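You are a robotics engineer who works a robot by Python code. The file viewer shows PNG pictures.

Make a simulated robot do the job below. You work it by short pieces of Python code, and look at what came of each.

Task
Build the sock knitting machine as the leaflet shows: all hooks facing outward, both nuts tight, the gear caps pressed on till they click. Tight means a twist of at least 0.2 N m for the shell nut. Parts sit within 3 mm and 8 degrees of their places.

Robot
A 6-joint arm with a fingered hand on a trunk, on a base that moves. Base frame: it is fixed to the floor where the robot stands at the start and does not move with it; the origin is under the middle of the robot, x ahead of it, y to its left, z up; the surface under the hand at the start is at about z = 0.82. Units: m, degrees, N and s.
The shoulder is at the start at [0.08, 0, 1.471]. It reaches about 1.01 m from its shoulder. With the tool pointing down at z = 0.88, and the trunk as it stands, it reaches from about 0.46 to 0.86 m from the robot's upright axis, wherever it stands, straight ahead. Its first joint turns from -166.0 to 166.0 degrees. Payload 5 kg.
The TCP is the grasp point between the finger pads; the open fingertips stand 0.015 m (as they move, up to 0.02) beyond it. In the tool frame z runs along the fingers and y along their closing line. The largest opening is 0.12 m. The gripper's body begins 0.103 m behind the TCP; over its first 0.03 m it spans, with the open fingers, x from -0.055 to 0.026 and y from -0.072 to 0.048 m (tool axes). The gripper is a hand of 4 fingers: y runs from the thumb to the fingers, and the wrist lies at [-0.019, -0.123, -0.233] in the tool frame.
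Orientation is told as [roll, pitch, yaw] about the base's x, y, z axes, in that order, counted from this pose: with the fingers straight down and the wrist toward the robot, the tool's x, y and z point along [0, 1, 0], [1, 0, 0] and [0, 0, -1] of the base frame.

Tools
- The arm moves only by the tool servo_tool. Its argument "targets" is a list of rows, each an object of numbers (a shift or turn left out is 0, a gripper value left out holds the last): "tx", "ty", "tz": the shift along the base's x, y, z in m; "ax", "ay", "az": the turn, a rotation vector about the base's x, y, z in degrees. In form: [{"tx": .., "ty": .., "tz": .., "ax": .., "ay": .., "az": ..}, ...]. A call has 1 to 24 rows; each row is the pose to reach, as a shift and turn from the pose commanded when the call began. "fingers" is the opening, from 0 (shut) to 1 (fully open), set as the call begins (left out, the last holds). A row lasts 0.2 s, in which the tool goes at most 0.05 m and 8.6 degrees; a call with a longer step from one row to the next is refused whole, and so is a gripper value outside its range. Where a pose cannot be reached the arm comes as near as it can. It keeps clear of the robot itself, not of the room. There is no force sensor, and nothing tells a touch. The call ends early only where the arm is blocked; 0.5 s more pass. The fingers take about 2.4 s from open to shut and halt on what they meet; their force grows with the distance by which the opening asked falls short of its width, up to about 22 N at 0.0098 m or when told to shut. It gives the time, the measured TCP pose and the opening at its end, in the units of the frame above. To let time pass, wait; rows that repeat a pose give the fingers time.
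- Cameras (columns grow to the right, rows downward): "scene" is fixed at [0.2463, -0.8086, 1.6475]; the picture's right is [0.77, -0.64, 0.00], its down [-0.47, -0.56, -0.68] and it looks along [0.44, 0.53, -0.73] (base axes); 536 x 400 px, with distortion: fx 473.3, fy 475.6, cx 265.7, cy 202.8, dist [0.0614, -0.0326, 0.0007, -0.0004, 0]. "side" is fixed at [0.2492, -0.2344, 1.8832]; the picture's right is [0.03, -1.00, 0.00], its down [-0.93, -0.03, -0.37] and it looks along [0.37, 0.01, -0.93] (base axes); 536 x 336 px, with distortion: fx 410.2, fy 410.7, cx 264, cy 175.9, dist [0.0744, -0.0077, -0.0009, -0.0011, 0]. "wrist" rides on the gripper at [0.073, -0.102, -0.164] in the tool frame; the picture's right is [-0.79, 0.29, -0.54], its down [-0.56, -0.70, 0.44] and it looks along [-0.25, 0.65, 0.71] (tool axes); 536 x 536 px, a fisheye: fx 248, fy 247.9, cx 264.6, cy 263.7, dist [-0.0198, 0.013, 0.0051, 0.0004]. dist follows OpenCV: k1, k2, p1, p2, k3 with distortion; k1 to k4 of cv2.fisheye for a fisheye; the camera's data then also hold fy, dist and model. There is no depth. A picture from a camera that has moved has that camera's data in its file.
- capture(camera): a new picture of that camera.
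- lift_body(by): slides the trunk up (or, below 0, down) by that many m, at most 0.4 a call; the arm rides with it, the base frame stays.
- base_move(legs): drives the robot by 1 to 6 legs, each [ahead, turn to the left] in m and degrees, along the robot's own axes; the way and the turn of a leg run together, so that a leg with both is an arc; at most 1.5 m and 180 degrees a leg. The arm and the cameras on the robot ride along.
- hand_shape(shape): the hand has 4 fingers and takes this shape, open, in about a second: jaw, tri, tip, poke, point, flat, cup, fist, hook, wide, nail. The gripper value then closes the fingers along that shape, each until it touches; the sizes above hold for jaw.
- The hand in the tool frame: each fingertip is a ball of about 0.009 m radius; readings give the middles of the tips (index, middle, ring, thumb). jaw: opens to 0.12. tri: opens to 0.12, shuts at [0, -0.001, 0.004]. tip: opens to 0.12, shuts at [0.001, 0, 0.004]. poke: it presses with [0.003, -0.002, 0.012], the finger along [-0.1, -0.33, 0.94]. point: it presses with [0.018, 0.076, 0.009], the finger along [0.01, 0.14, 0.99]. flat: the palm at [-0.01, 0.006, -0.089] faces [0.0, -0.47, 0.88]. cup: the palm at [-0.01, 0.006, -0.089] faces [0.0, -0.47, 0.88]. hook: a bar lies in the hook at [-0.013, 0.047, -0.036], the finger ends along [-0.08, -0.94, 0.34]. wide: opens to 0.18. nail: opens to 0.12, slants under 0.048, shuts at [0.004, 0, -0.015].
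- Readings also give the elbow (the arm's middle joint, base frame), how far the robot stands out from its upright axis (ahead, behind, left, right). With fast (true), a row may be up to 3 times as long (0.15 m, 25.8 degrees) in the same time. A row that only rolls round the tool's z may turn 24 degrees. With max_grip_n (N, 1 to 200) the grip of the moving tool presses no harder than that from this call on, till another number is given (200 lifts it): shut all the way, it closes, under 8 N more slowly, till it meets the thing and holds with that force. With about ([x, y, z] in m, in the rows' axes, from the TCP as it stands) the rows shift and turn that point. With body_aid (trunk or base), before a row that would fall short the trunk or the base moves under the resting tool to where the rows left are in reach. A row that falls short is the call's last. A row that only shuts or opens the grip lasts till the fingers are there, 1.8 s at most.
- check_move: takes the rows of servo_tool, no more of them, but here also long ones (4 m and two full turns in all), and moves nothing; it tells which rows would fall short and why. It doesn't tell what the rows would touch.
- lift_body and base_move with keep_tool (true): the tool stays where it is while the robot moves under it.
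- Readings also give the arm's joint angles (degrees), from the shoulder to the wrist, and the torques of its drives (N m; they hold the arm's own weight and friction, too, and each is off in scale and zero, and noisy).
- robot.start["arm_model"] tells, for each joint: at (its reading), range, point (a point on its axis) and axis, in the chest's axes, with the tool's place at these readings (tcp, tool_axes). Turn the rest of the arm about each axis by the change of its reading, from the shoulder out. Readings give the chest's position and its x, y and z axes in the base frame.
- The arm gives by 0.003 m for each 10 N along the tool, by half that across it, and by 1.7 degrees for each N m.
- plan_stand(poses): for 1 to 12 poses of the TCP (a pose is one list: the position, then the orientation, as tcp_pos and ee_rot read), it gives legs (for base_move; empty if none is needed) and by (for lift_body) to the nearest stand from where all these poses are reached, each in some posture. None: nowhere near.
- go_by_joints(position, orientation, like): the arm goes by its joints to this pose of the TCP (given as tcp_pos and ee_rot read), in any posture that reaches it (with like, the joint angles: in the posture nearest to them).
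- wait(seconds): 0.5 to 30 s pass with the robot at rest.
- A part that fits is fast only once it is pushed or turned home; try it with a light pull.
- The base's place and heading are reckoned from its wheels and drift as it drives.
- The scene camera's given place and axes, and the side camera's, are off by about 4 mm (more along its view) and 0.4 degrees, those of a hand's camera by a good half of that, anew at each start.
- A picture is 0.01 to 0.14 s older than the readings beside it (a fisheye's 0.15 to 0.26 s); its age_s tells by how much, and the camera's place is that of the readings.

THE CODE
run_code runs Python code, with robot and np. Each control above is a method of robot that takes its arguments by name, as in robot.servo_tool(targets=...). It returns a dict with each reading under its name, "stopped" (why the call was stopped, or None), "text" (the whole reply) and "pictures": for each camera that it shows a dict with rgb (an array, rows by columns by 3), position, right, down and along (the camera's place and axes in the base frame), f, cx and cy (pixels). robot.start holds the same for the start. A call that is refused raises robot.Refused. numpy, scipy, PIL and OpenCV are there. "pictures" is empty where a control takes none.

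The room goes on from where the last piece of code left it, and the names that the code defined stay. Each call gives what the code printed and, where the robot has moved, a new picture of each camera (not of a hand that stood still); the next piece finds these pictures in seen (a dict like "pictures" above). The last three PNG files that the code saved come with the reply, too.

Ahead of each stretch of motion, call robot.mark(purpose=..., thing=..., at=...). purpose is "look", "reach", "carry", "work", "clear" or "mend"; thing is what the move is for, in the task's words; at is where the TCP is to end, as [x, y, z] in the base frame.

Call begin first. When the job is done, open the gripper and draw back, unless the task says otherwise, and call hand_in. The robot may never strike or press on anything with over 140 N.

Request:
begin()

```text
The code runs in /workdir/runs/start0.
time_s: 0.0
tcp_pos: [0.5863, -0.1036, 1.0876]
ee_rot: [0.1, 0.1, 0.0]
grip_width: 0.1194
shape: jaw
fingertips: [[0.0082, 0.067, 0.0036], [-0.0147, 0.0685, 0.005], [-0.0365, 0.0689, -0.0001], [-0.001, -0.0692, 0.0026]]
joint angles: [17.9, 16.2, 0.0, 122.8, 10.9, -103.1, -11.9]
joint torques: [0.48, 18.82, -0.43, 8.73, 0.36, 1.19, 0.08]
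elbow: [0.223, -0.0438, 1.091]
trunk travel left (down, up): [-0.75, 0.09]
robot x, y, heading: [-0.0004, -0.0042, -0.1]
stands out: [0.678, 0.296, 0.338, 0.338]
chest position: [0.0006, 0.0013, 1.4702]
chest axes: [[1.0, 0.0, -0.0001], [0.0, 1.0, 0.0], [0.0001, 0.0, 1.0]]
at 0 s; pictures: scene, wrist, side
```

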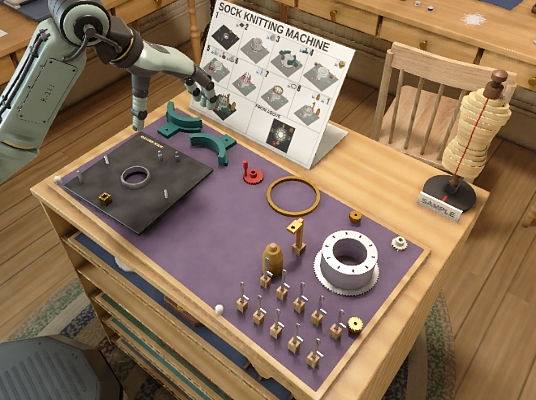

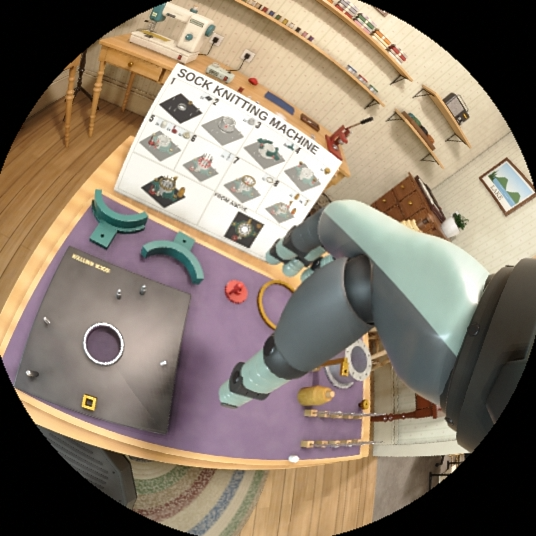

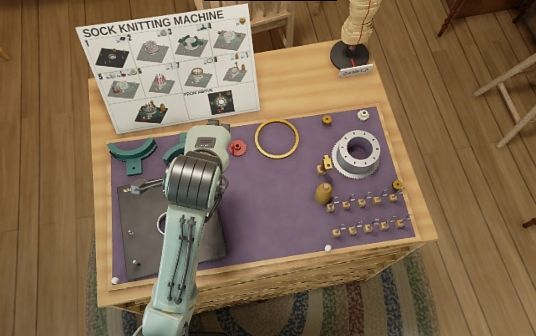

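```python
import cv2, numpy as np
from PIL import Image
print(robot.start.keys())
for k,v in robot.start.items():
    if k not in ('pictures','text'): print(k, v)
for c,p in robot.start['pictures'].items():
    print(c, {k:(v if k!='rgb' else v.shape) for k,v in p.items()})
def crop(p, box, s, name, interp=cv2.INTER_CUBIC):
    img = p['rgb'] if isinstance(p, dict) else p
    x0,y0,x1,y1 = box
    c = cv2.resize(img[y0:y1,x0:x1], None, fx=s, fy=s, interpolation=interp)
    Image.fromarray(c).save(name)
P=robot.start['pictures']
crop(P['scene'],(180,0,370,175),6,'a.png')
crop(P['side'],(70,0,270,140),6,'b.png')
crop(P['wrist'],(110,55,350,275),5,'c.png')
```

```text
dict_keys(['stopped', 'text', 'time_s', 'tcp_pos', 'ee_rot', 'grip_width', 'shape', 'fingertips', 'joint angles', 'joint torques', 'elbow', 'trunk travel left (down, up)', 'robot x, y, heading', 'stands out', 'chest position', 'chest axes', 'pictures', 'arm_model'])
stopped None
time_s 0.0
tcp_pos [0.5863, -0.1036, 1.0876]
ee_rot [0.1, 0.1, 0.0]
grip_width 0.1194
shape jaw
fingertips [[0.0082, 0.067, 0.0036], [-0.0147, 0.0685, 0.005], [-0.0365, 0.0689, -0.0001], [-0.001, -0.0692, 0.0026]]
joint angles [17.9, 16.2, 0.0, 122.8, 10.9, -103.1, -11.9]
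joint torques [0.48, 18.82, -0.43, 8.73, 0.36, 1.19, 0.08]
elbow [0.223, -0.0438, 1.091]
trunk travel left (down, up) [-0.75, 0.09]
robot x, y, heading [-0.0004, -0.0042, -0.1]
stands out [0.678, 0.296, 0.338, 0.338]
chest position [0.0006, 0.0013, 1.4702]
chest axes [[1.0, 0.0, -0.0001], [0.0, 1.0, 0.0], [0.0001, 0.0, 1.0]]
arm_model {'at': [17.91, 16.16, 0.0, 122.82, 10.94, -103.1, -11.93], 'range': [[-164.0, 164.0], [-66.0, 124.0], [0.0, 0.0], [2.0, 147.0], [-164.0, 164.0], [-115.0, 115.0], [-172.0, 172.0]], 'point': [[0.0799, 0.0001, 0.1051], [0.0799, 0.0001, 0.0001], [0.1122, -0.0104, -0.1172], [0.2231, -0.0462, -0.3802], [0.3188, -0.0772, -0.3235], [0.4631, -0.1238, -0.1491], [0.5053, -0.1238, -0.205]], 'axis': [[0.0001, 0.0, -1.0], [-0.3075, -0.9515, 0.0], [0.0, 0.0, 0.0], [-0.3075, -0.9515, 0.0], [0.6244, -0.2018, 0.7546], [-0.1656, -0.9783, -0.1246], [0.6019, -0.0002, -0.7986]], 'slides': [False, False, False, False, False, False, False], 'tcp': [0.5861, -0.1044, -0.3821], 'tool_axes': [[0.0005, 1.0, 0.0001], [1.0, -0.0005, 0.0001], [0.0001, 0.0001, -1.0]]}
scene {'position': array([ 0.2463, -0.8086,  1.6475]), 'right': array([ 0.7706, -0.6373,  0.    ]), 'down': array([-0.4655, -0.5629, -0.683 ]), 'along': array([ 0.4353,  0.5264, -0.7304]), 'f': 473.3, 'cx': 265.7, 'cy': 202.8, 'fy': 475.6, 'dist': array([ 0.0614, -0.0326,  0.0007, -0.0004,  0.    ]), 'model': 'radial', 'age_s': 0.031, 'rgb': (400, 536, 3)}
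wrist {'position': array([ 0.4841, -0.0315,  1.2526]), 'right': array([ 0.2879, -0.7902,  0.541 ]), 'down': array([-0.7006, -0.5589, -0.4435]), 'along': array([ 0.6528, -0.2515, -0.7146]), 'f': 248.0, 'cx': 264.6, 'cy': 263.7, 'fy': 247.9, 'dist': array([-0.0198,  0.013 ,  0.0051,  0.0004]), 'model': 'fisheye', 'age_s': 0.205, 'rgb': (536, 536, 3)}
side {'position': array([ 0.2492, -0.2344,  1.8832]), 'right': array([ 0.0277, -0.9996,  0.    ]), 'down': array([-0.9275, -0.0257, -0.3729]), 'along': array([ 0.3727,  0.0103, -0.9279]), 'f': 410.2, 'cx': 264.0, 'cy': 175.9, 'fy': 410.7, 'dist': array([ 0.0744, -0.0077, -0.0009, -0.0011,  0.    ]), 'model': 'radial', 'age_s': 0.042, 'rgb': (336, 536, 3)}
at 0 s; pictures: a.png, b.png, c.png
```

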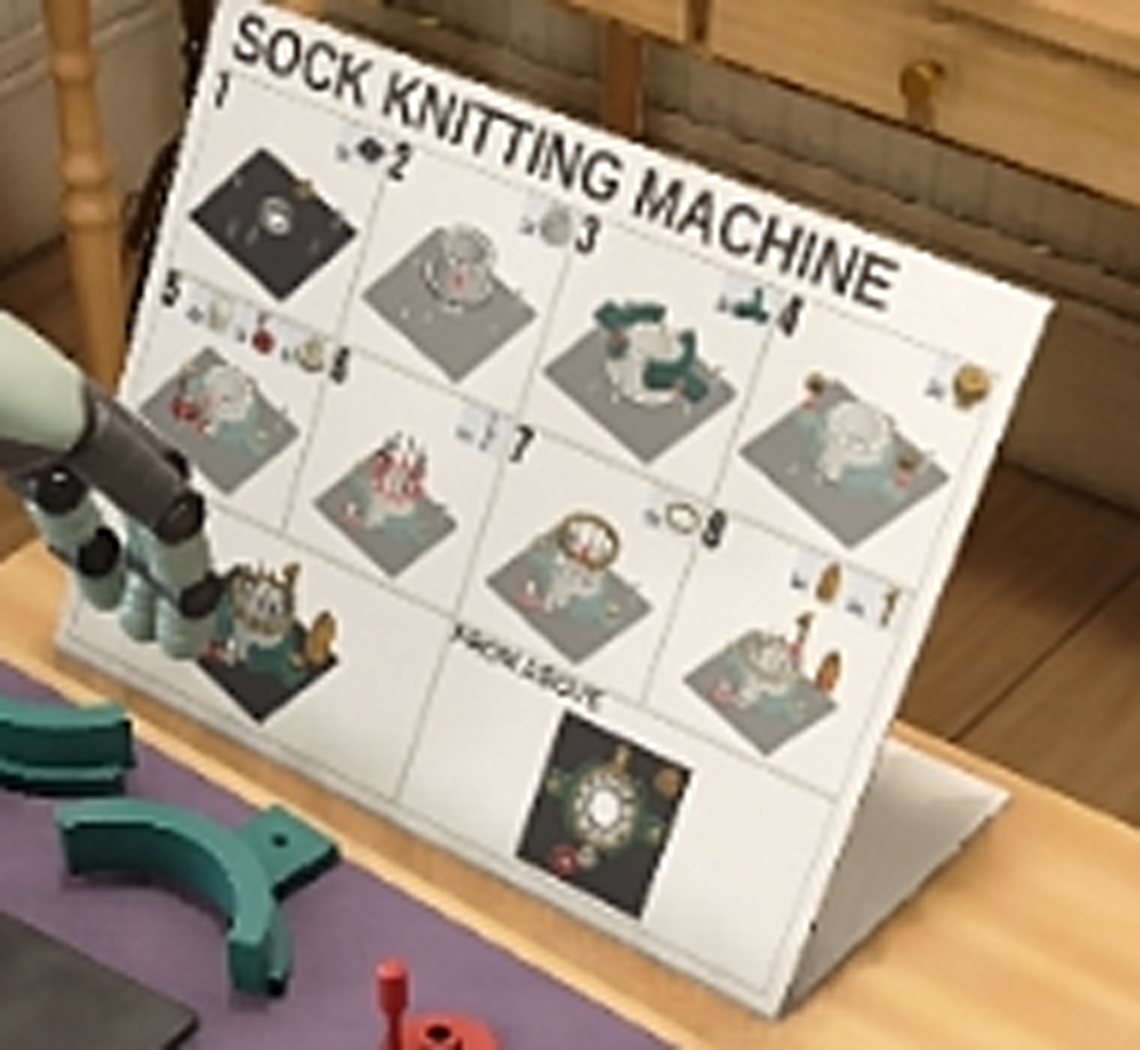

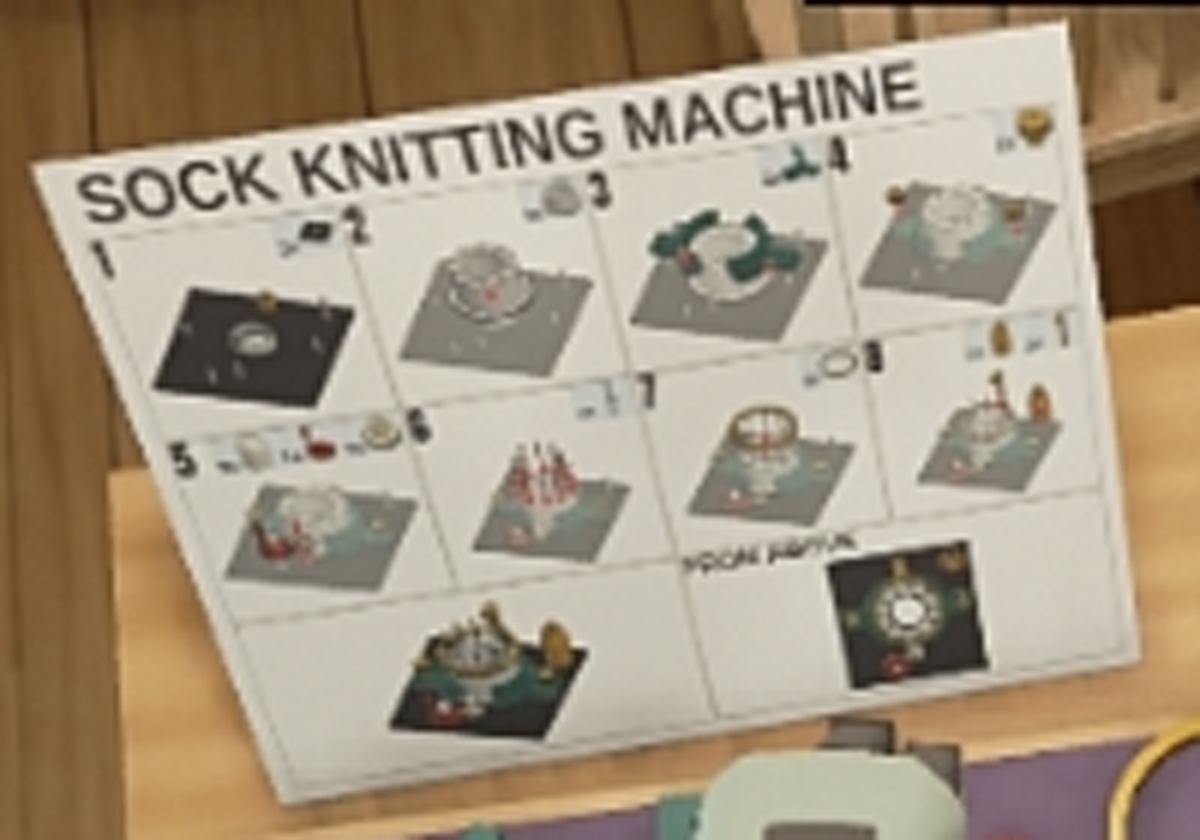

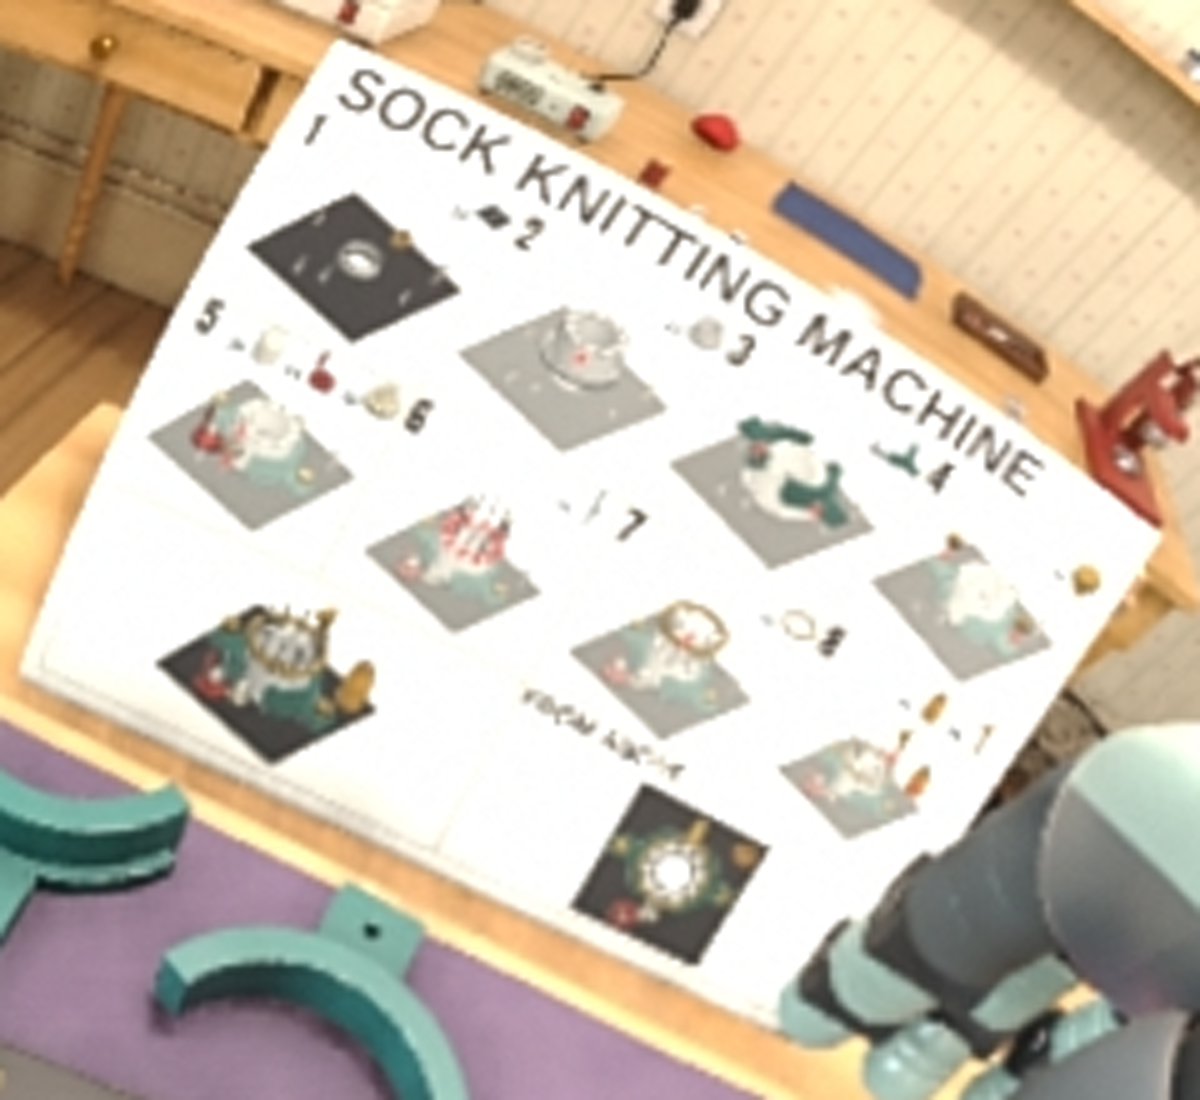

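```python
crop(P['scene'],(200,180,440,400),5,'a.png')
crop(P['scene'],(40,90,280,260),5,'b.png')
crop(P['side'],(240,95,430,265),6,'c.png')
```

```text
at 0 s; pictures: a.png, b.png, c.png
```

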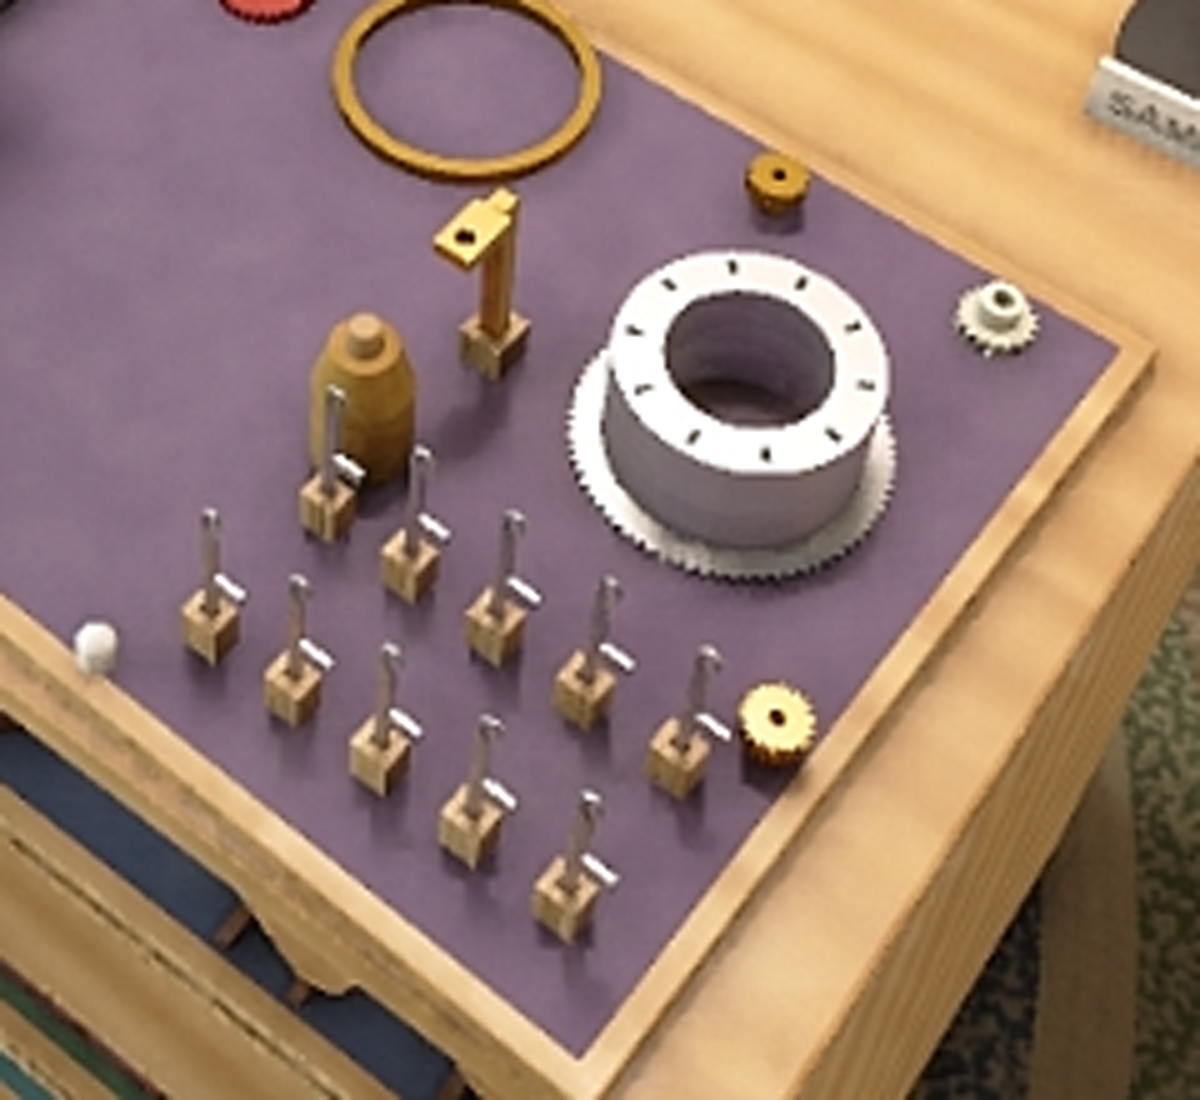

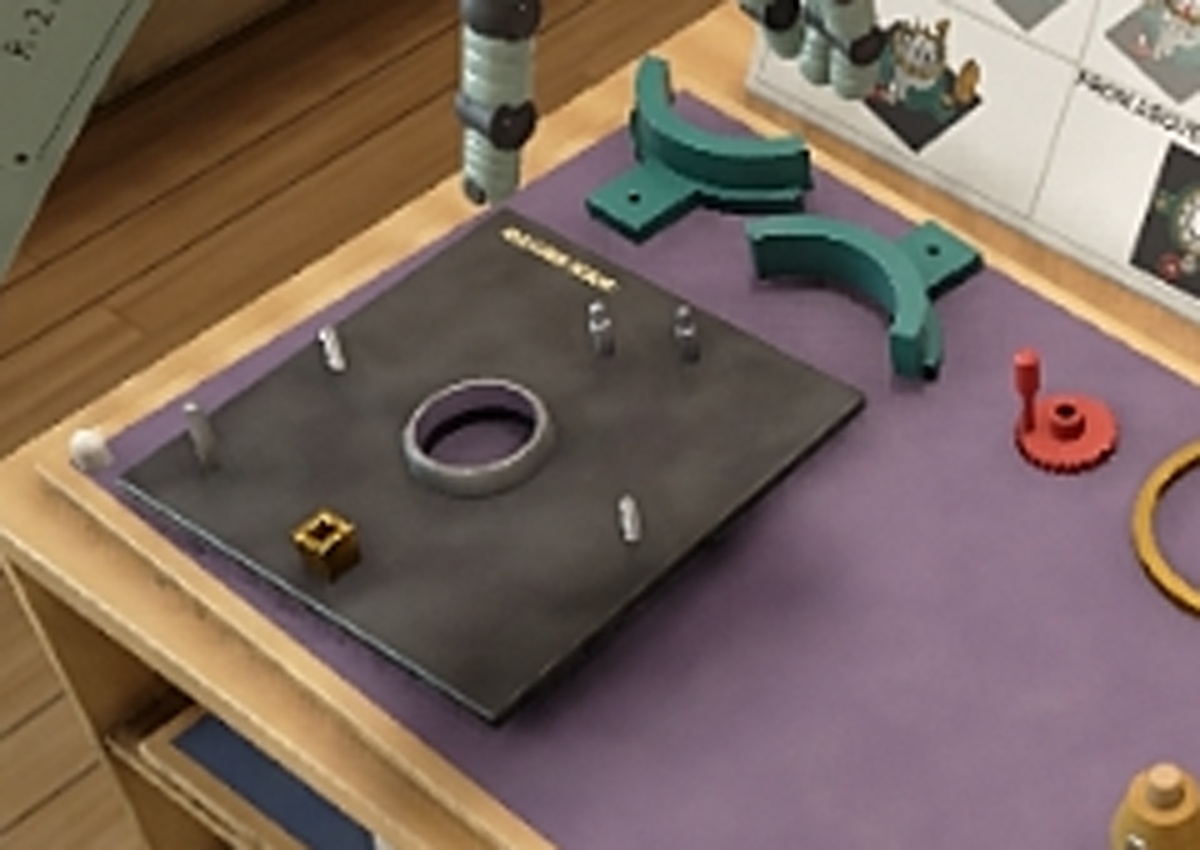

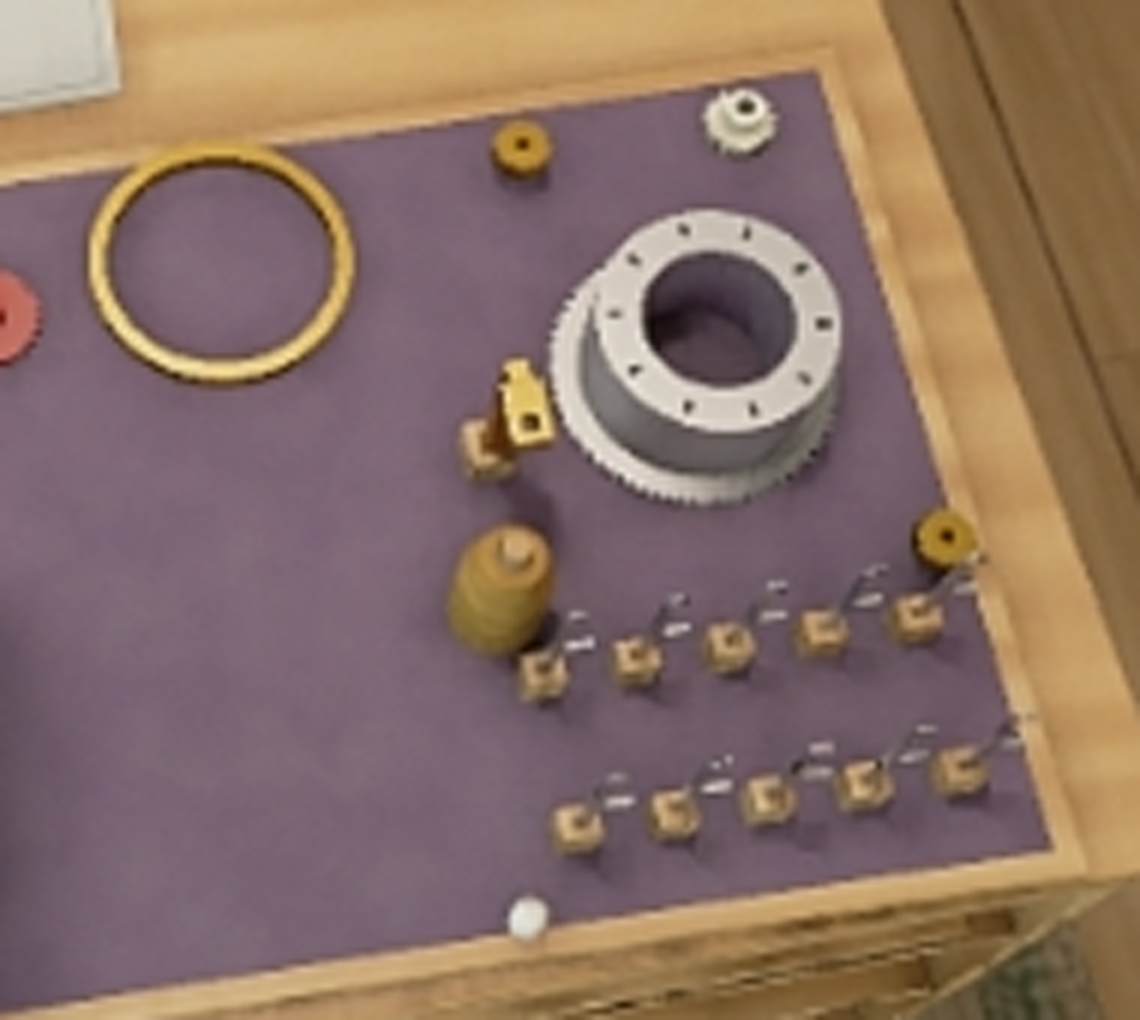

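```python
lib = r'''
import cv2, numpy as np, pickle
from PIL import Image, ImageDraw
from scipy.spatial.transform import Rotation as Rot
from scipy.optimize import least_squares, minimize
from scipy import ndimage as ndi
R0=np.array([[0,1,0],[1,0,0],[0,0,-1.]]).T
def Rtool(rpy): return Rot.from_euler('xyz',rpy,degrees=True).as_matrix()@R0
def rpy_of(R): return Rot.from_matrix(R@R0.T).as_euler('xyz',degrees=True)
def camR(p):
    R=np.array([p['right'],p['down'],p['along']],float)
    u,s,vt=np.linalg.svd(R); return u@vt
def proj(p,X):
    X=np.asarray(X,float); sh=X.shape[:-1]
    c=(X.reshape(-1,3)-p['position'])@camR(p).T
    d=p['dist']
    if p['model']=='fisheye':
        r=np.hypot(c[:,0],c[:,1])+1e-12; th=np.arctan2(r,c[:,2])
        td=th*(1+d[0]*th**2+d[1]*th**4+d[2]*th**6+d[3]*th**8)
        x=td*c[:,0]/r; y=td*c[:,1]/r
    else:
        a=c[:,0]/c[:,2]; b=c[:,1]/c[:,2]; r2=a*a+b*b
        k=1+d[0]*r2+d[1]*r2**2+d[4]*r2**3
        x=a*k+2*d[2]*a*b+d[3]*(r2+2*a*a); y=b*k+d[2]*(r2+2*b*b)+2*d[3]*a*b
    return np.stack([p['f']*x+p['cx'],p['fy']*y+p['cy']],-1).reshape(sh+(2,))
def ray(p,uv):
    uv=np.asarray(uv,float); sh=uv.shape[:-1]; uv=uv.reshape(-1,2)
    x=(uv[:,0]-p['cx'])/p['f']; y=(uv[:,1]-p['cy'])/p['fy']; d=p['dist']
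    if p['model']=='fisheye':
        td=np.hypot(x,y)+1e-12; th=td.copy()
        for i in range(20): th=td/(1+d[0]*th**2+d[1]*th**4+d[2]*th**6+d[3]*th**8)
        c=np.stack([np.sin(th)*x/td,np.sin(th)*y/td,np.cos(th)],-1)
    else:
        a=x.copy(); b=y.copy()
        for i in range(20):
            r2=a*a+b*b; k=1+d[0]*r2+d[1]*r2**2+d[4]*r2**3
            a,b=(x-2*d[2]*a*b-d[3]*(r2+2*a*a))/k,(y-d[2]*(r2+2*b*b)-2*d[3]*a*b)/k
        c=np.stack([a,b,np.ones_like(a)],-1); c/=np.linalg.norm(c,axis=1)[:,None]
    return (c@camR(p)).reshape(sh+(3,))
def onz(p,uv,z):
    r=ray(p,uv); t=(z-p['position'][2])/r[...,2]
    return p['position']+r*t[...,None]
def tri(obs):
    A=np.zeros((3,3)); b=np.zeros(3)
    for p,uv in obs:
        r=ray(p,uv); M=np.eye(3)-np.outer(r,r); w=1.0
        A+=M; b+=M@p['position']
    X=np.linalg.solve(A,b)
    s=least_squares(lambda X:np.concatenate([proj(p,X)-uv for p,uv in obs]),X)
    return s.x, s.fun
def un(box,s,uv):
    uv=np.asarray(uv,float); return (uv+0.5)/s-0.5+np.array(box[:2])
def crop(p, box, s, name=None, pts=None, lines=None, gamma=1.0):
    img = p['rgb'] if isinstance(p, dict) else p
    x0,y0,x1,y1 = box
    c = cv2.resize(img[y0:y1,x0:x1], None, fx=s, fy=s, interpolation=cv2.INTER_CUBIC)
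    if gamma!=1: c=(255*(c/255.)**gamma).astype(np.uint8)
    c=np.ascontiguousarray(c)
    f=lambda uv:(np.asarray(uv,float)-[x0,y0]+0.5)*s-0.5
    if pts is not None:
        for q in f(np.asarray(pts).reshape(-1,2)): cv2.circle(c,tuple(np.round(q*16).astype(int).tolist()),32,(255,0,0),-1,cv2.LINE_AA,4)
    if lines is not None:
        for L in lines: cv2.polylines(c,[np.round(f(L)*16).astype(np.int32)],False,(0,255,0),1,cv2.LINE_AA,4)
    if name: Image.fromarray(c).save(name)
    return c
def sample(p,X):
    uv=proj(p,X).astype(np.float32)
    return cv2.remap(p['rgb'],uv[...,0],uv[...,1],cv2.INTER_CUBIC)
def ortho(p,cx,cy,z,half,res,name=None,grid=0.01,gamma=1.0):
    n=int(round(2*half/res)); t=(np.arange(n)-(n-1)/2)*res
    X=np.zeros((n,n,3)); X[...,0]=cx-t[:,None]; X[...,1]=cy-t[None,:]; X[...,2]=z
    c=sample(p,X)
    if gamma!=1: c=(255*(c/255.)**gamma).astype(np.uint8)
    if name: Image.fromarray(c).save(name)
    return c
def save(name,*ims,cols=None):
    cols=cols or len(ims); h=max(i.shape[0] for i in ims); w=max(i.shape[1] for i in ims)
    rows=(len(ims)+cols-1)//cols; o=np.zeros((rows*h,cols*w,3),np.uint8)
    for k,i in enumerate(ims): o[k//cols*h:k//cols*h+i.shape[0],k%cols*w:k%cols*w+i.shape[1]]=i
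    Image.fromarray(o).save(name)
def circ(c,r,n=60,R=None):
    t=np.linspace(0,2*np.pi,n); Q=np.stack([r*np.cos(t),r*np.sin(t),0*t],-1)
    if R is not None: Q=Q@R.T
    return np.asarray(c)+Q
np.set_printoptions(precision=4,suppress=True,linewidth=160)
'''
open('lib.py','w').write(lib); exec(lib)
S0,D0,W0=P['scene'],P['side'],P['wrist']
A=lambda u,v:un((200,180),5,(u,v)); B=lambda u,v:un((40,90),5,(u,v)); C=lambda u,v:un((240,95),6,(u,v))
pairs={'nutA':(A(778,175),C(521,144)),'nutB':(A(777,717),C(946,537)),'pinion':(A(1002,298),C(744,106)),'cyl':(A(750,358),C(719,319)),
'masthole':(A(465,236),C(529,422)),'bobbin':(A(366,327),C(517,549)),'capB':(A(96,645),C(528,917)),'ring':(A(468,78),C(221,260)),
'matFR':(A(1120,348),C(818,70)),'matNR':(A(581,1058),C(1053,848)),'n0':(A(211,608),C(579,824)),'n4':(A(569,884),C(962,767)),'n5':(A(328,491),C(543,671)),'n9':(A(681,745),C(918,612))}
for k,(a,c) in pairs.items(): print(k,*tri([(S0,a),(D0,c)]))
crop(W0,(0,170,270,450),4,'a.png'); crop(W0,(200,250,420,480),5,'b.png'); crop(D0,(90,120,270,300),6,'c.png')
```

```text
nutA [ 0.843 -0.396  0.861] [-0.677   0.5372  0.2634 -1.0647]
nutB [ 0.6488 -0.577   0.8608] [-0.5058  0.3764  0.1776 -0.8938]
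pinion [ 0.867  -0.5026  0.8586] [-0.5645  0.458   0.243  -0.9379]
cyl [ 0.7352 -0.4748  0.8987] [-0.6911  0.5346  0.2574 -1.14  ]
masthole [ 0.6644 -0.3829  0.9421] [-0.7588  0.569   0.2443 -1.1907]
bobbin [ 0.6166 -0.3796  0.9206] [-0.9145  0.6678  0.2679 -1.4409]
capB [ 0.4761 -0.3893  0.8516] [-0.5934  0.3993  0.1254 -0.9565]
ring [ 0.7849 -0.2554  0.8484] [-0.8096  0.6184  0.2645 -1.1936]
matFR [ 0.8991 -0.5444  0.8399] [-0.5378  0.4421  0.2433 -0.9123]
matNR [ 0.5153 -0.6154  0.8399] [-0.4124  0.2847  0.1176 -0.7568]
n0 [ 0.5147 -0.4105  0.8634] [-0.8407  0.5786  0.2002 -1.3654]
n4 [ 0.5458 -0.5744  0.8598] [-0.8022  0.5647  0.2366 -1.4303]
n5 [ 0.5824 -0.3979  0.8625] [-0.8756  0.623   0.2365 -1.4047]
n9 [ 0.6142 -0.5622  0.8594] [-0.5696  0.4157  0.187  -1.001 ]
at 0 s; pictures: a.png, b.png, c.png
```

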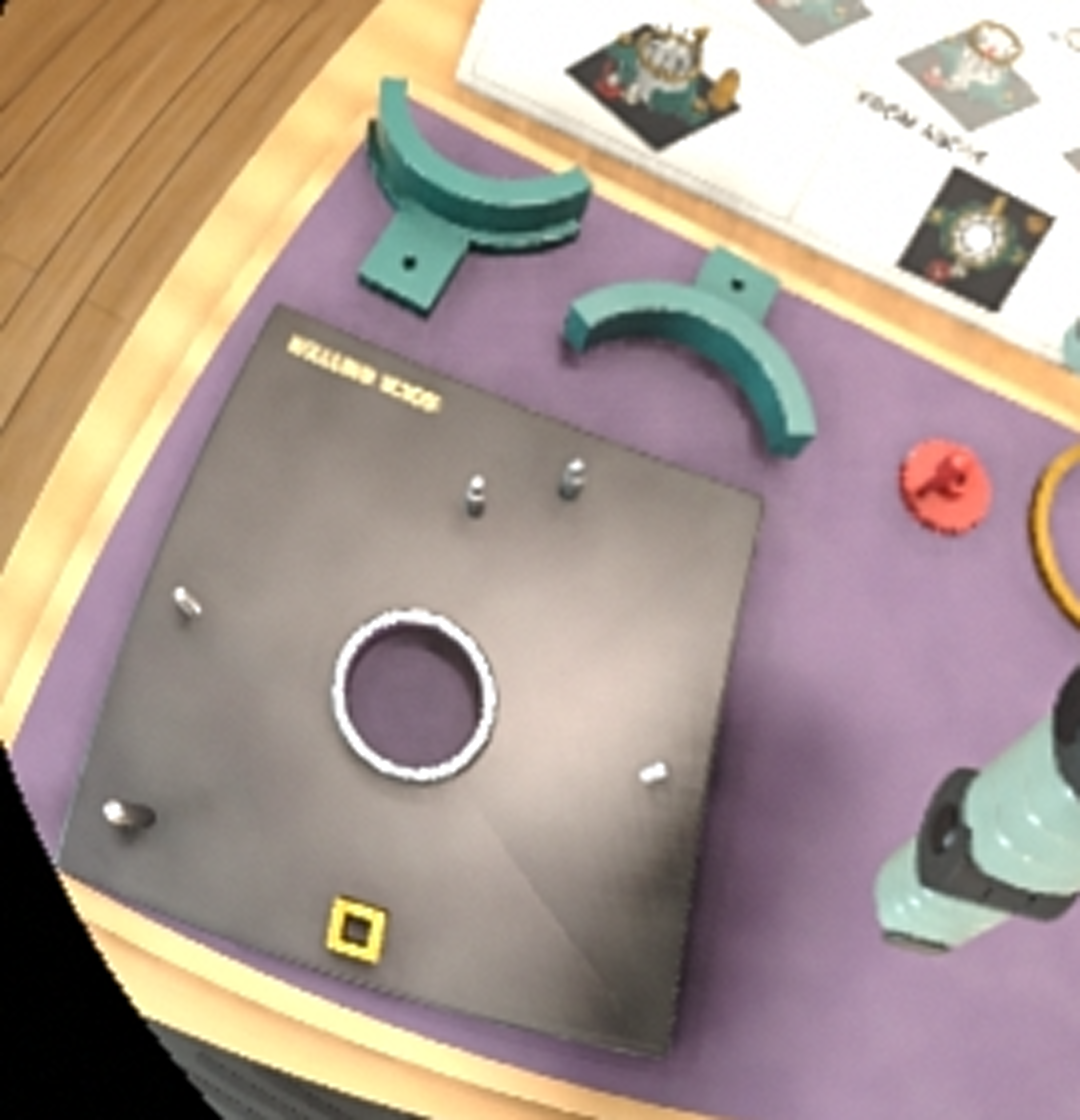

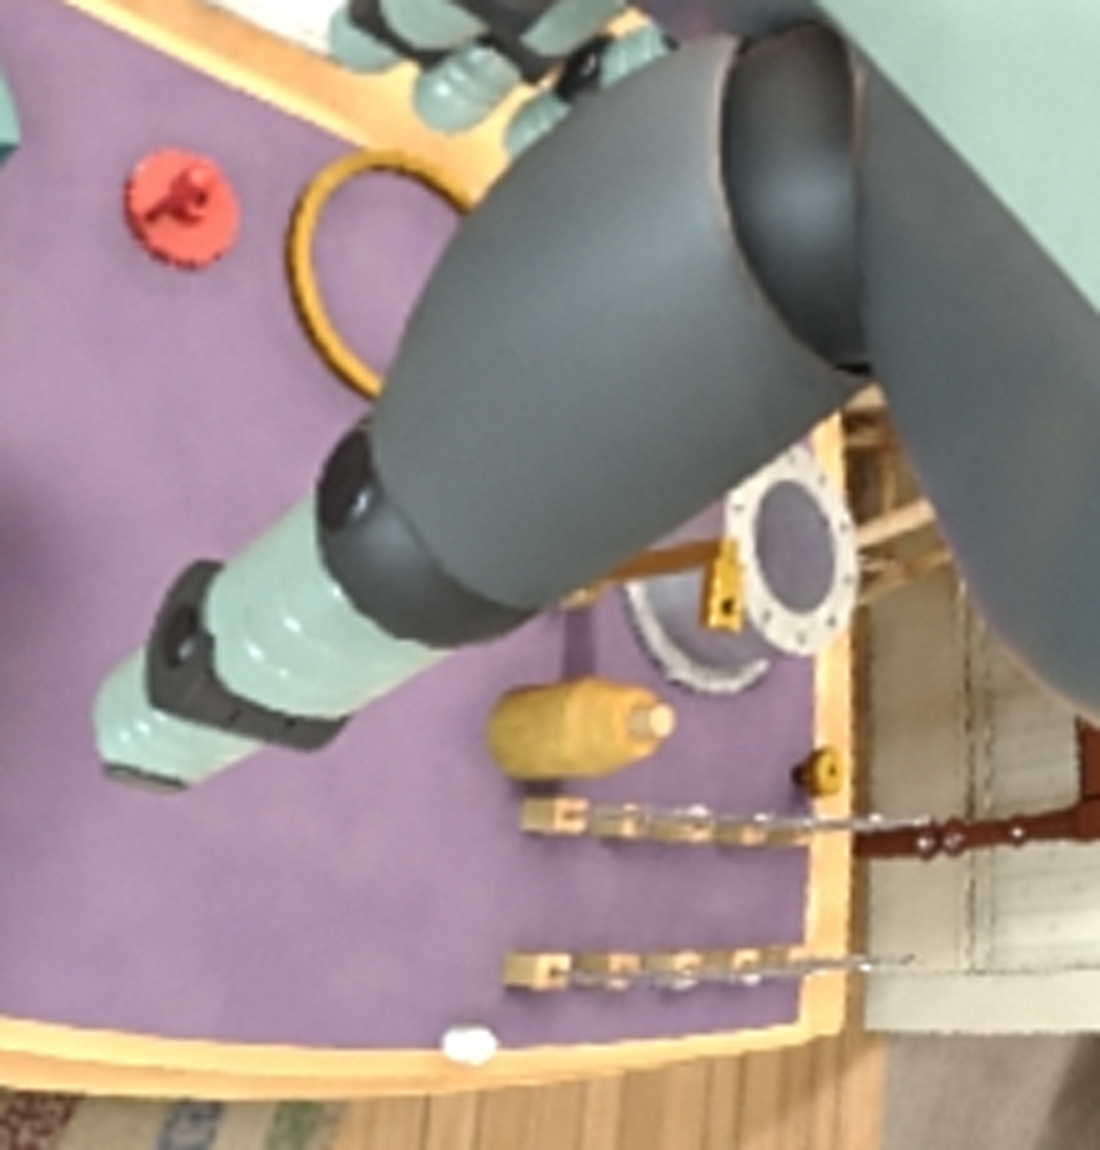

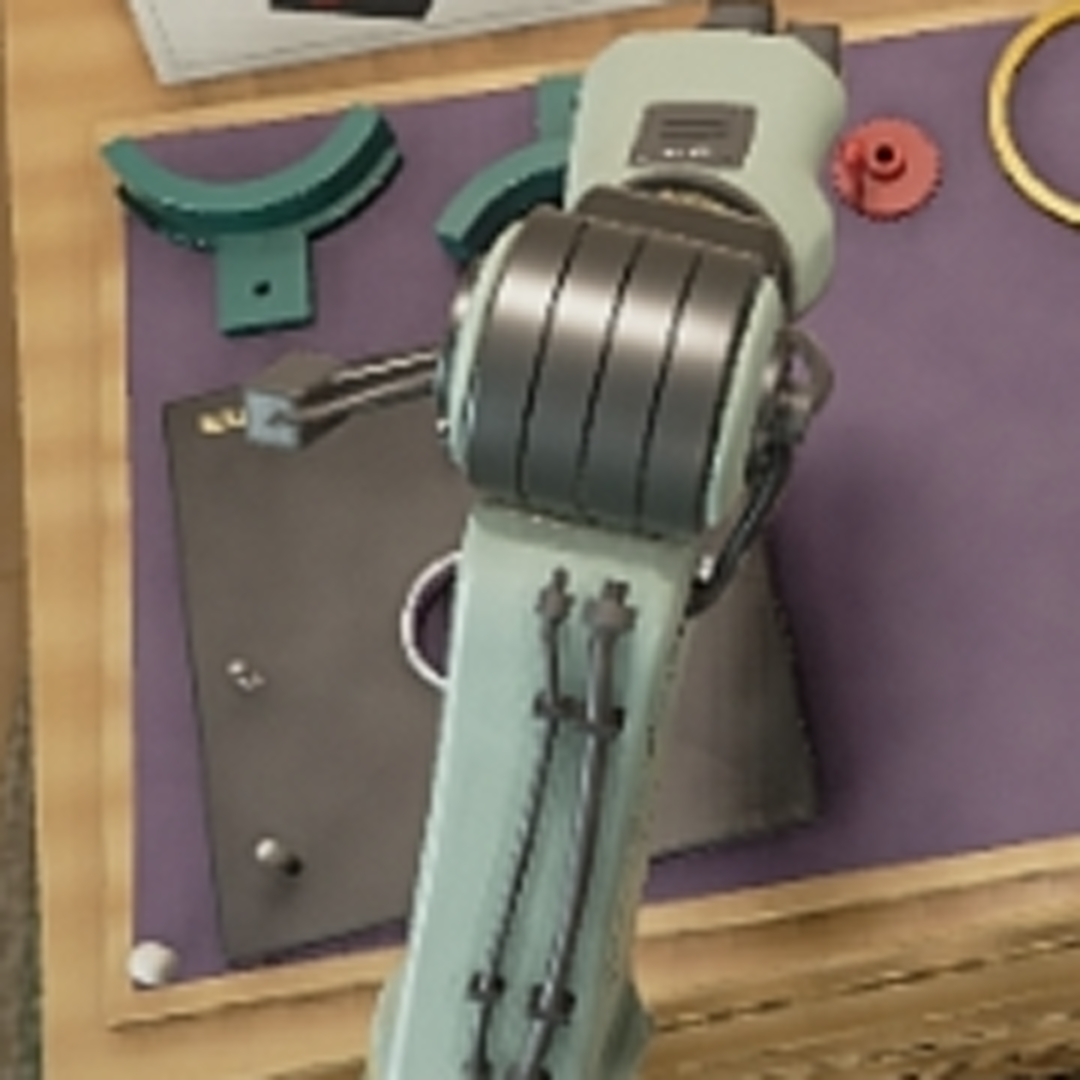

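```python
lib2=r'''
def adj(p,d):
    q=dict(p); R=camR(p); R2=Rot.from_rotvec(d[3:]).as_matrix()@R
    q['right'],q['down'],q['along']=R2; q['position']=np.asarray(p['position'])+R.T@d[:3]; return q
'''
open('lib.py','a').write(lib2); exec(lib2)
WA=lambda u,v:un((0,170),4,(u,v)); WB=lambda u,v:un((200,250),5,(u,v)); DC=lambda u,v:un((90,120),6,(u,v))
LS=lambda u,v:un((180,0),6,(u,v)); LD=lambda u,v:un((70,0),6,(u,v)); LW=lambda u,v:un((110,55),5,(u,v))
obs={k:[('S',a),('D',c)] for k,(a,c) in pairs.items()}
obs['nutB'].append(('W',WB(829,772))); obs['masthole'].append(('W',WB(729,606))); obs['bobbin'].append(('W',WB(660,719))); obs['capB'].append(('W',WB(469,1044)))
obs['cyl'].append(('W',WB(793,546))); obs['n0'].append(('W',WB(557,972))); obs['n5'].append(('W',WB(573,816)))
obs.update({'sh1hole':[('S',B(634,198)),('D',DC(262,288)),('W',WA(409,262))],
'sh2hole':[('S',B(933,250)),('W',WA(738,285))],
'pFL':[('S',B(505,207)),('D',DC(163,405)),('W',WA(277,304))],
'pFR':[('S',B(864,395)),('W',WA(763,494))],
'pNR':[('S',B(495,716)),('D',DC(820,818)),('W',WA(668,1057))],
'pNL':[('S',B(119,480)),('D',DC(228,962)),('W',WA(58,868))],
'boss':[('S',B(478,425)),('W',WA(414,695))],
'sock':[('S',B(324,530)),('W',WA(356,930))],
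'studL':[('S',B(326,331)),('D',DC(236,668)),('W',WA(181,596))],
'studR':[('S',B(627,500)),('W',WA(659,771))],
'pin1':[('S',B(597,305)),('W',WA(477,482))],
'pin2':[('S',B(684,311)),('W',WA(576,465))],
'bpin':[('S',B(192,408)),('D',DC(268,851)),('W',WA(114,810))],
'crankhub':[('S',B(1066,411)),('D',DC(885,154))],
'crankknob':[('S',B(1026,356)),('W',WA(957,462))],
'capA':[('S',B(88,447)),('D',DC(152,963))],
'LTR':[('S',LS(1053,302)),('D',LD(1064,22)),('W',LW(1162,537))],
'LTL':[('D',LD(32,163)),('W',LW(336,40))],
'LBR':[('S',LS(780,1018)),('D',LD(1139,658))],
'LBL':[('S',LS(54,648)),('D',LD(283,803)),('W',LW(20,678))],
})
cams0={'S':S0,'D':D0,'W':W0}
keys=list(obs)
X0=np.array([tri([(cams0[c],uv) for c,uv in obs[k]])[0] for k in keys])
sig=np.concatenate([[.004,.004,.006]+[np.radians(.4)]*3]*2+[[.002,.002,.003]+[np.radians(.25)]*3])
def res(x):
    cs={c:adj(cams0[c],x[6*i:6*i+6]) for i,c in enumerate('SDW')}
    X=x[18:].reshape(-1,3)
    return np.concatenate([(proj(cs[c],X[i])-uv)/0.3 for i,k in enumerate(keys) for c,uv in obs[k]]+[x[:18]/sig])
s=least_squares(res,np.r_[np.zeros(18),X0.ravel()],loss='soft_l1')
print(s.x[:18].reshape(3,6)*[1e3,1e3,1e3,57.3,57.3,57.3], np.std(s.fun)*.3)
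PT=dict(zip(keys,s.x[18:].reshape(-1,3))); dS,dD,dW=s.x[:18].reshape(3,6)
for k in keys: print(k,PT[k])
```

```text
[[-2.7504  1.0453  1.1246  0.3666 -0.2051  0.3831]
 [ 1.9578 -0.8101 -1.5515 -0.0711  0.1356  0.0487]
 [ 0.0031 -0.363   0.4021  0.0495  0.0887  0.0165]] 0.15878545492832463
nutA [ 0.8492 -0.3963  0.849 ]
nutB [ 0.6529 -0.5795  0.8492]
pinion [ 0.8733 -0.5039  0.8476]
cyl [ 0.7403 -0.4758  0.8869]
masthole [ 0.6673 -0.3838  0.9326]
bobbin [ 0.62   -0.3803  0.9096]
capB [ 0.4782 -0.3902  0.8377]
ring [ 0.7911 -0.2541  0.8342]
matFR [ 0.906  -0.5461  0.8287]
matNR [ 0.5179 -0.6188  0.8284]
n0 [ 0.5167 -0.4123  0.8524]
n4 [ 0.5488 -0.5773  0.8487]
n5 [ 0.5852 -0.3995  0.8516]
n9 [ 0.6177 -0.5648  0.8484]
sh1hole [0.6842 0.1377 0.8411]
sh2hole [0.7829 0.0023 0.8415]
pFL [0.6262 0.1723 0.8421]
pFR [ 0.693  -0.0639  0.8401]
pNR [ 0.4497 -0.1328  0.8432]
pNL [0.3846 0.1045 0.8431]
boss [0.5269 0.0169 0.8583]
sock [ 0.4382 -0.007   0.8647]
studL [0.5005 0.1126 0.8663]
studR [ 0.5525 -0.0783  0.867 ]
pin1 [0.6088 0.04   0.8731]
pin2 [0.6403 0.0112 0.8717]
bpin [0.4233 0.0848 0.8809]
crankhub [ 0.7566 -0.144   0.8496]
crankknob [ 0.7421 -0.1306  0.8815]
capA [0.3833 0.1357 0.8421]
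LTR [ 1.0369 -0.1705  1.0825]
LTL [0.9455 0.2408 1.0819]
LBR [ 0.8941 -0.2018  0.8185]
LBL [0.7976 0.2067 0.8204]
at 0 s; pictures: none, as the robot has not moved
```

```python
S0a,D0a,W0a=adj(S0,dS),adj(D0,dD),adj(W0,dW)
def leaf(p,u0=0,u1=1,v0=0,v1=1,wpx=1260):
    W_=np.linalg.norm(PT['LTR']-PT['LTL']);H_=np.linalg.norm(PT['LTL']-PT['LBL'])
    u=np.linspace(u0,u1,wpx); v=np.linspace(v0,v1,int(wpx*H_*(v1-v0)/W_/(u1-u0)))
    U,V=np.meshgrid(u,v); U=U[...,None];V=V[...,None]
    X=(1-V)*((1-U)*PT['LTL']+U*PT['LTR'])+V*((1-U)*PT['LBL']+U*PT['LBR'])
    return sample(p,X)
save('a.png',leaf(S0a)); save('b.png',leaf(W0a))
lib3=r'''
AM=robot.start['arm_model']
JI=[0,1,3,4,5,6]
_ax=np.array(AM['axis'],float); _pt=np.array(AM['point'],float); _at=np.array(AM['at']); _rng=np.array(AM['range'])
def _rod(a,t):
    K=np.array([[0,-a[2],a[1]],[a[2],0,-a[0]],[-a[1],a[0],0]]); return np.eye(3)+np.sin(t)*K+(1-np.cos(t))*K@K
def fk(q,full=False):
    R=np.eye(3); t=np.zeros(3); pts=[];axs=[]
    for i in JI:
        a=_ax[i]/np.linalg.norm(_ax[i]); Ri=_rod(a,np.radians(q[i]-_at[i]))
        pts.append(R@_pt[i]+t); axs.append(R@a)
        t=R@(_pt[i]-Ri@_pt[i])+t; R=R@Ri
    p=R@np.array(AM['tcp'])+t; Rt=R@np.array(AM['tool_axes']).T
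    return (p,Rt,np.array(pts),np.array(axs)) if full else (p,Rt)
def ik(p,R,q0,chest,head=0.0,it=60):
    Rc=Rot.from_euler('z',head,degrees=True).as_matrix()
    p=Rc.T@(np.asarray(p)-chest); R=Rc.T@R; q=np.array(q0,float)
    for k in range(it):
        pp,RR,pts,axs=fk(q,True)
        e=np.r_[p-pp,0.2*Rot.from_matrix(R@RR.T).as_rotvec()]
        if np.linalg.norm(e)<2e-5: break
        J=np.r_[np.cross(axs,pp-pts).T,0.2*axs.T]
        dq=np.linalg.solve(J.T@J+1e-5*np.eye(6),J.T@e); dq*=min(1,0.3/np.abs(dq).max())
        q[JI]+=np.degrees(dq); q=np.clip(q,_rng[:,0],_rng[:,1])
    return q,np.linalg.norm(e)
def yawrange(p,chest,head=0,q0=None):
    az=np.degrees(np.arctan2(p[1]-chest[1],p[0]-chest[0]))
    out=[]
    for sg in (-1,1):
        q=np.array([head-az,16,0,100,0,-90,0.]) ; last=None
        for y in np.arange(0,200,5):
            q,e=ik(p,Rtool([0,0,az+sg*y]),q,chest,head)
            if e>3e-4:
                if last is not None: break
                else: continue
            if last is None: first=az+sg*y
            last=az+sg*y
        out.append(None if last is None else (round(first),round(last)))
    return out
'''
open('lib.py','a').write(lib3); exec(lib3)
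for h in [1.55,1.47,1.37,1.27,1.17]:
    ch=np.array([0,0,h]); print('chest',h)
    for k,z in [('boss',.93),('studL',.87),('studR',.87),('n0',.9),('n9',.9),('cyl',.88),('nutA',.845),('pinion',.845),('capA',.835),('sh2hole',.85)]:
        print('  ',k,yawrange(np.r_[PT[k][:2],z],ch))
```

```text
chest 1.55
   boss [(2, -108), (2, 122)]
   studL [(13, -152), (13, 188)]
   studR [(-8, -173), (-8, 157)]
   n0 [(-39, -144), (-39, 41)]
   n9 [None, None]
   cyl [None, None]
   nutA [None, None]
   pinion [None, None]
   capA [(19, -116), (19, 174)]
   sh2hole [(0, -30), (0, 10)]
chest 1.47
   boss [(2, -83), (2, 92)]
   studL [(13, -82), (13, 123)]
   studR [(-8, -118), (-8, 112)]
   n0 [(-39, -169), (-39, 66)]
   n9 [(-42, -82), (-42, -32)]
   cyl [None, None]
   nutA [None, None]
   pinion [None, None]
   capA [(19, -76), (19, 129)]
   sh2hole [(0, -65), (0, 45)]
chest 1.37
   boss [(2, -58), (2, 67)]
   studL [(13, -57), (13, 93)]
   studR [(-8, -88), (-8, 77)]
   n0 [(-39, -139), (-39, 76)]
   n9 [(-42, -107), (-42, -2)]
   cyl [(-33, -68), (-33, -18)]
   nutA [None, None]
   pinion [None, None]
   capA [(19, -51), (19, 99)]
   sh2hole [(0, -90), (0, 70)]
chest 1.27
   boss [(2, -3), (2, 12)]
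   studL [(13, -32), (13, 63)]
   studR [(-8, -63), (-8, 47)]
   n0 [(-39, -114), (-39, 31)]
   n9 [(-42, -117), (-42, 8)]
   cyl [(-33, -88), (-33, 2)]
   nutA [None, None]
   pinion [None, None]
   capA [(-1, -26), (29, 74)]
   sh2hole [(0, -105), (0, 85)]
chest 1.17
   boss [None, None]
   studL [None, None]
   studR [None, None]
   n0 [(-39, -74), (-39, 1)]
   n9 [(-42, -122), (-42, 13)]
   cyl [(-33, -98), (-33, 7)]
   nutA [(-25, -50), (-25, -25)]
   pinion [None, None]
   capA [None, None]
   sh2hole [(0, -95), (0, 95)]
at 0 s; pictures: a.png, b.png
```

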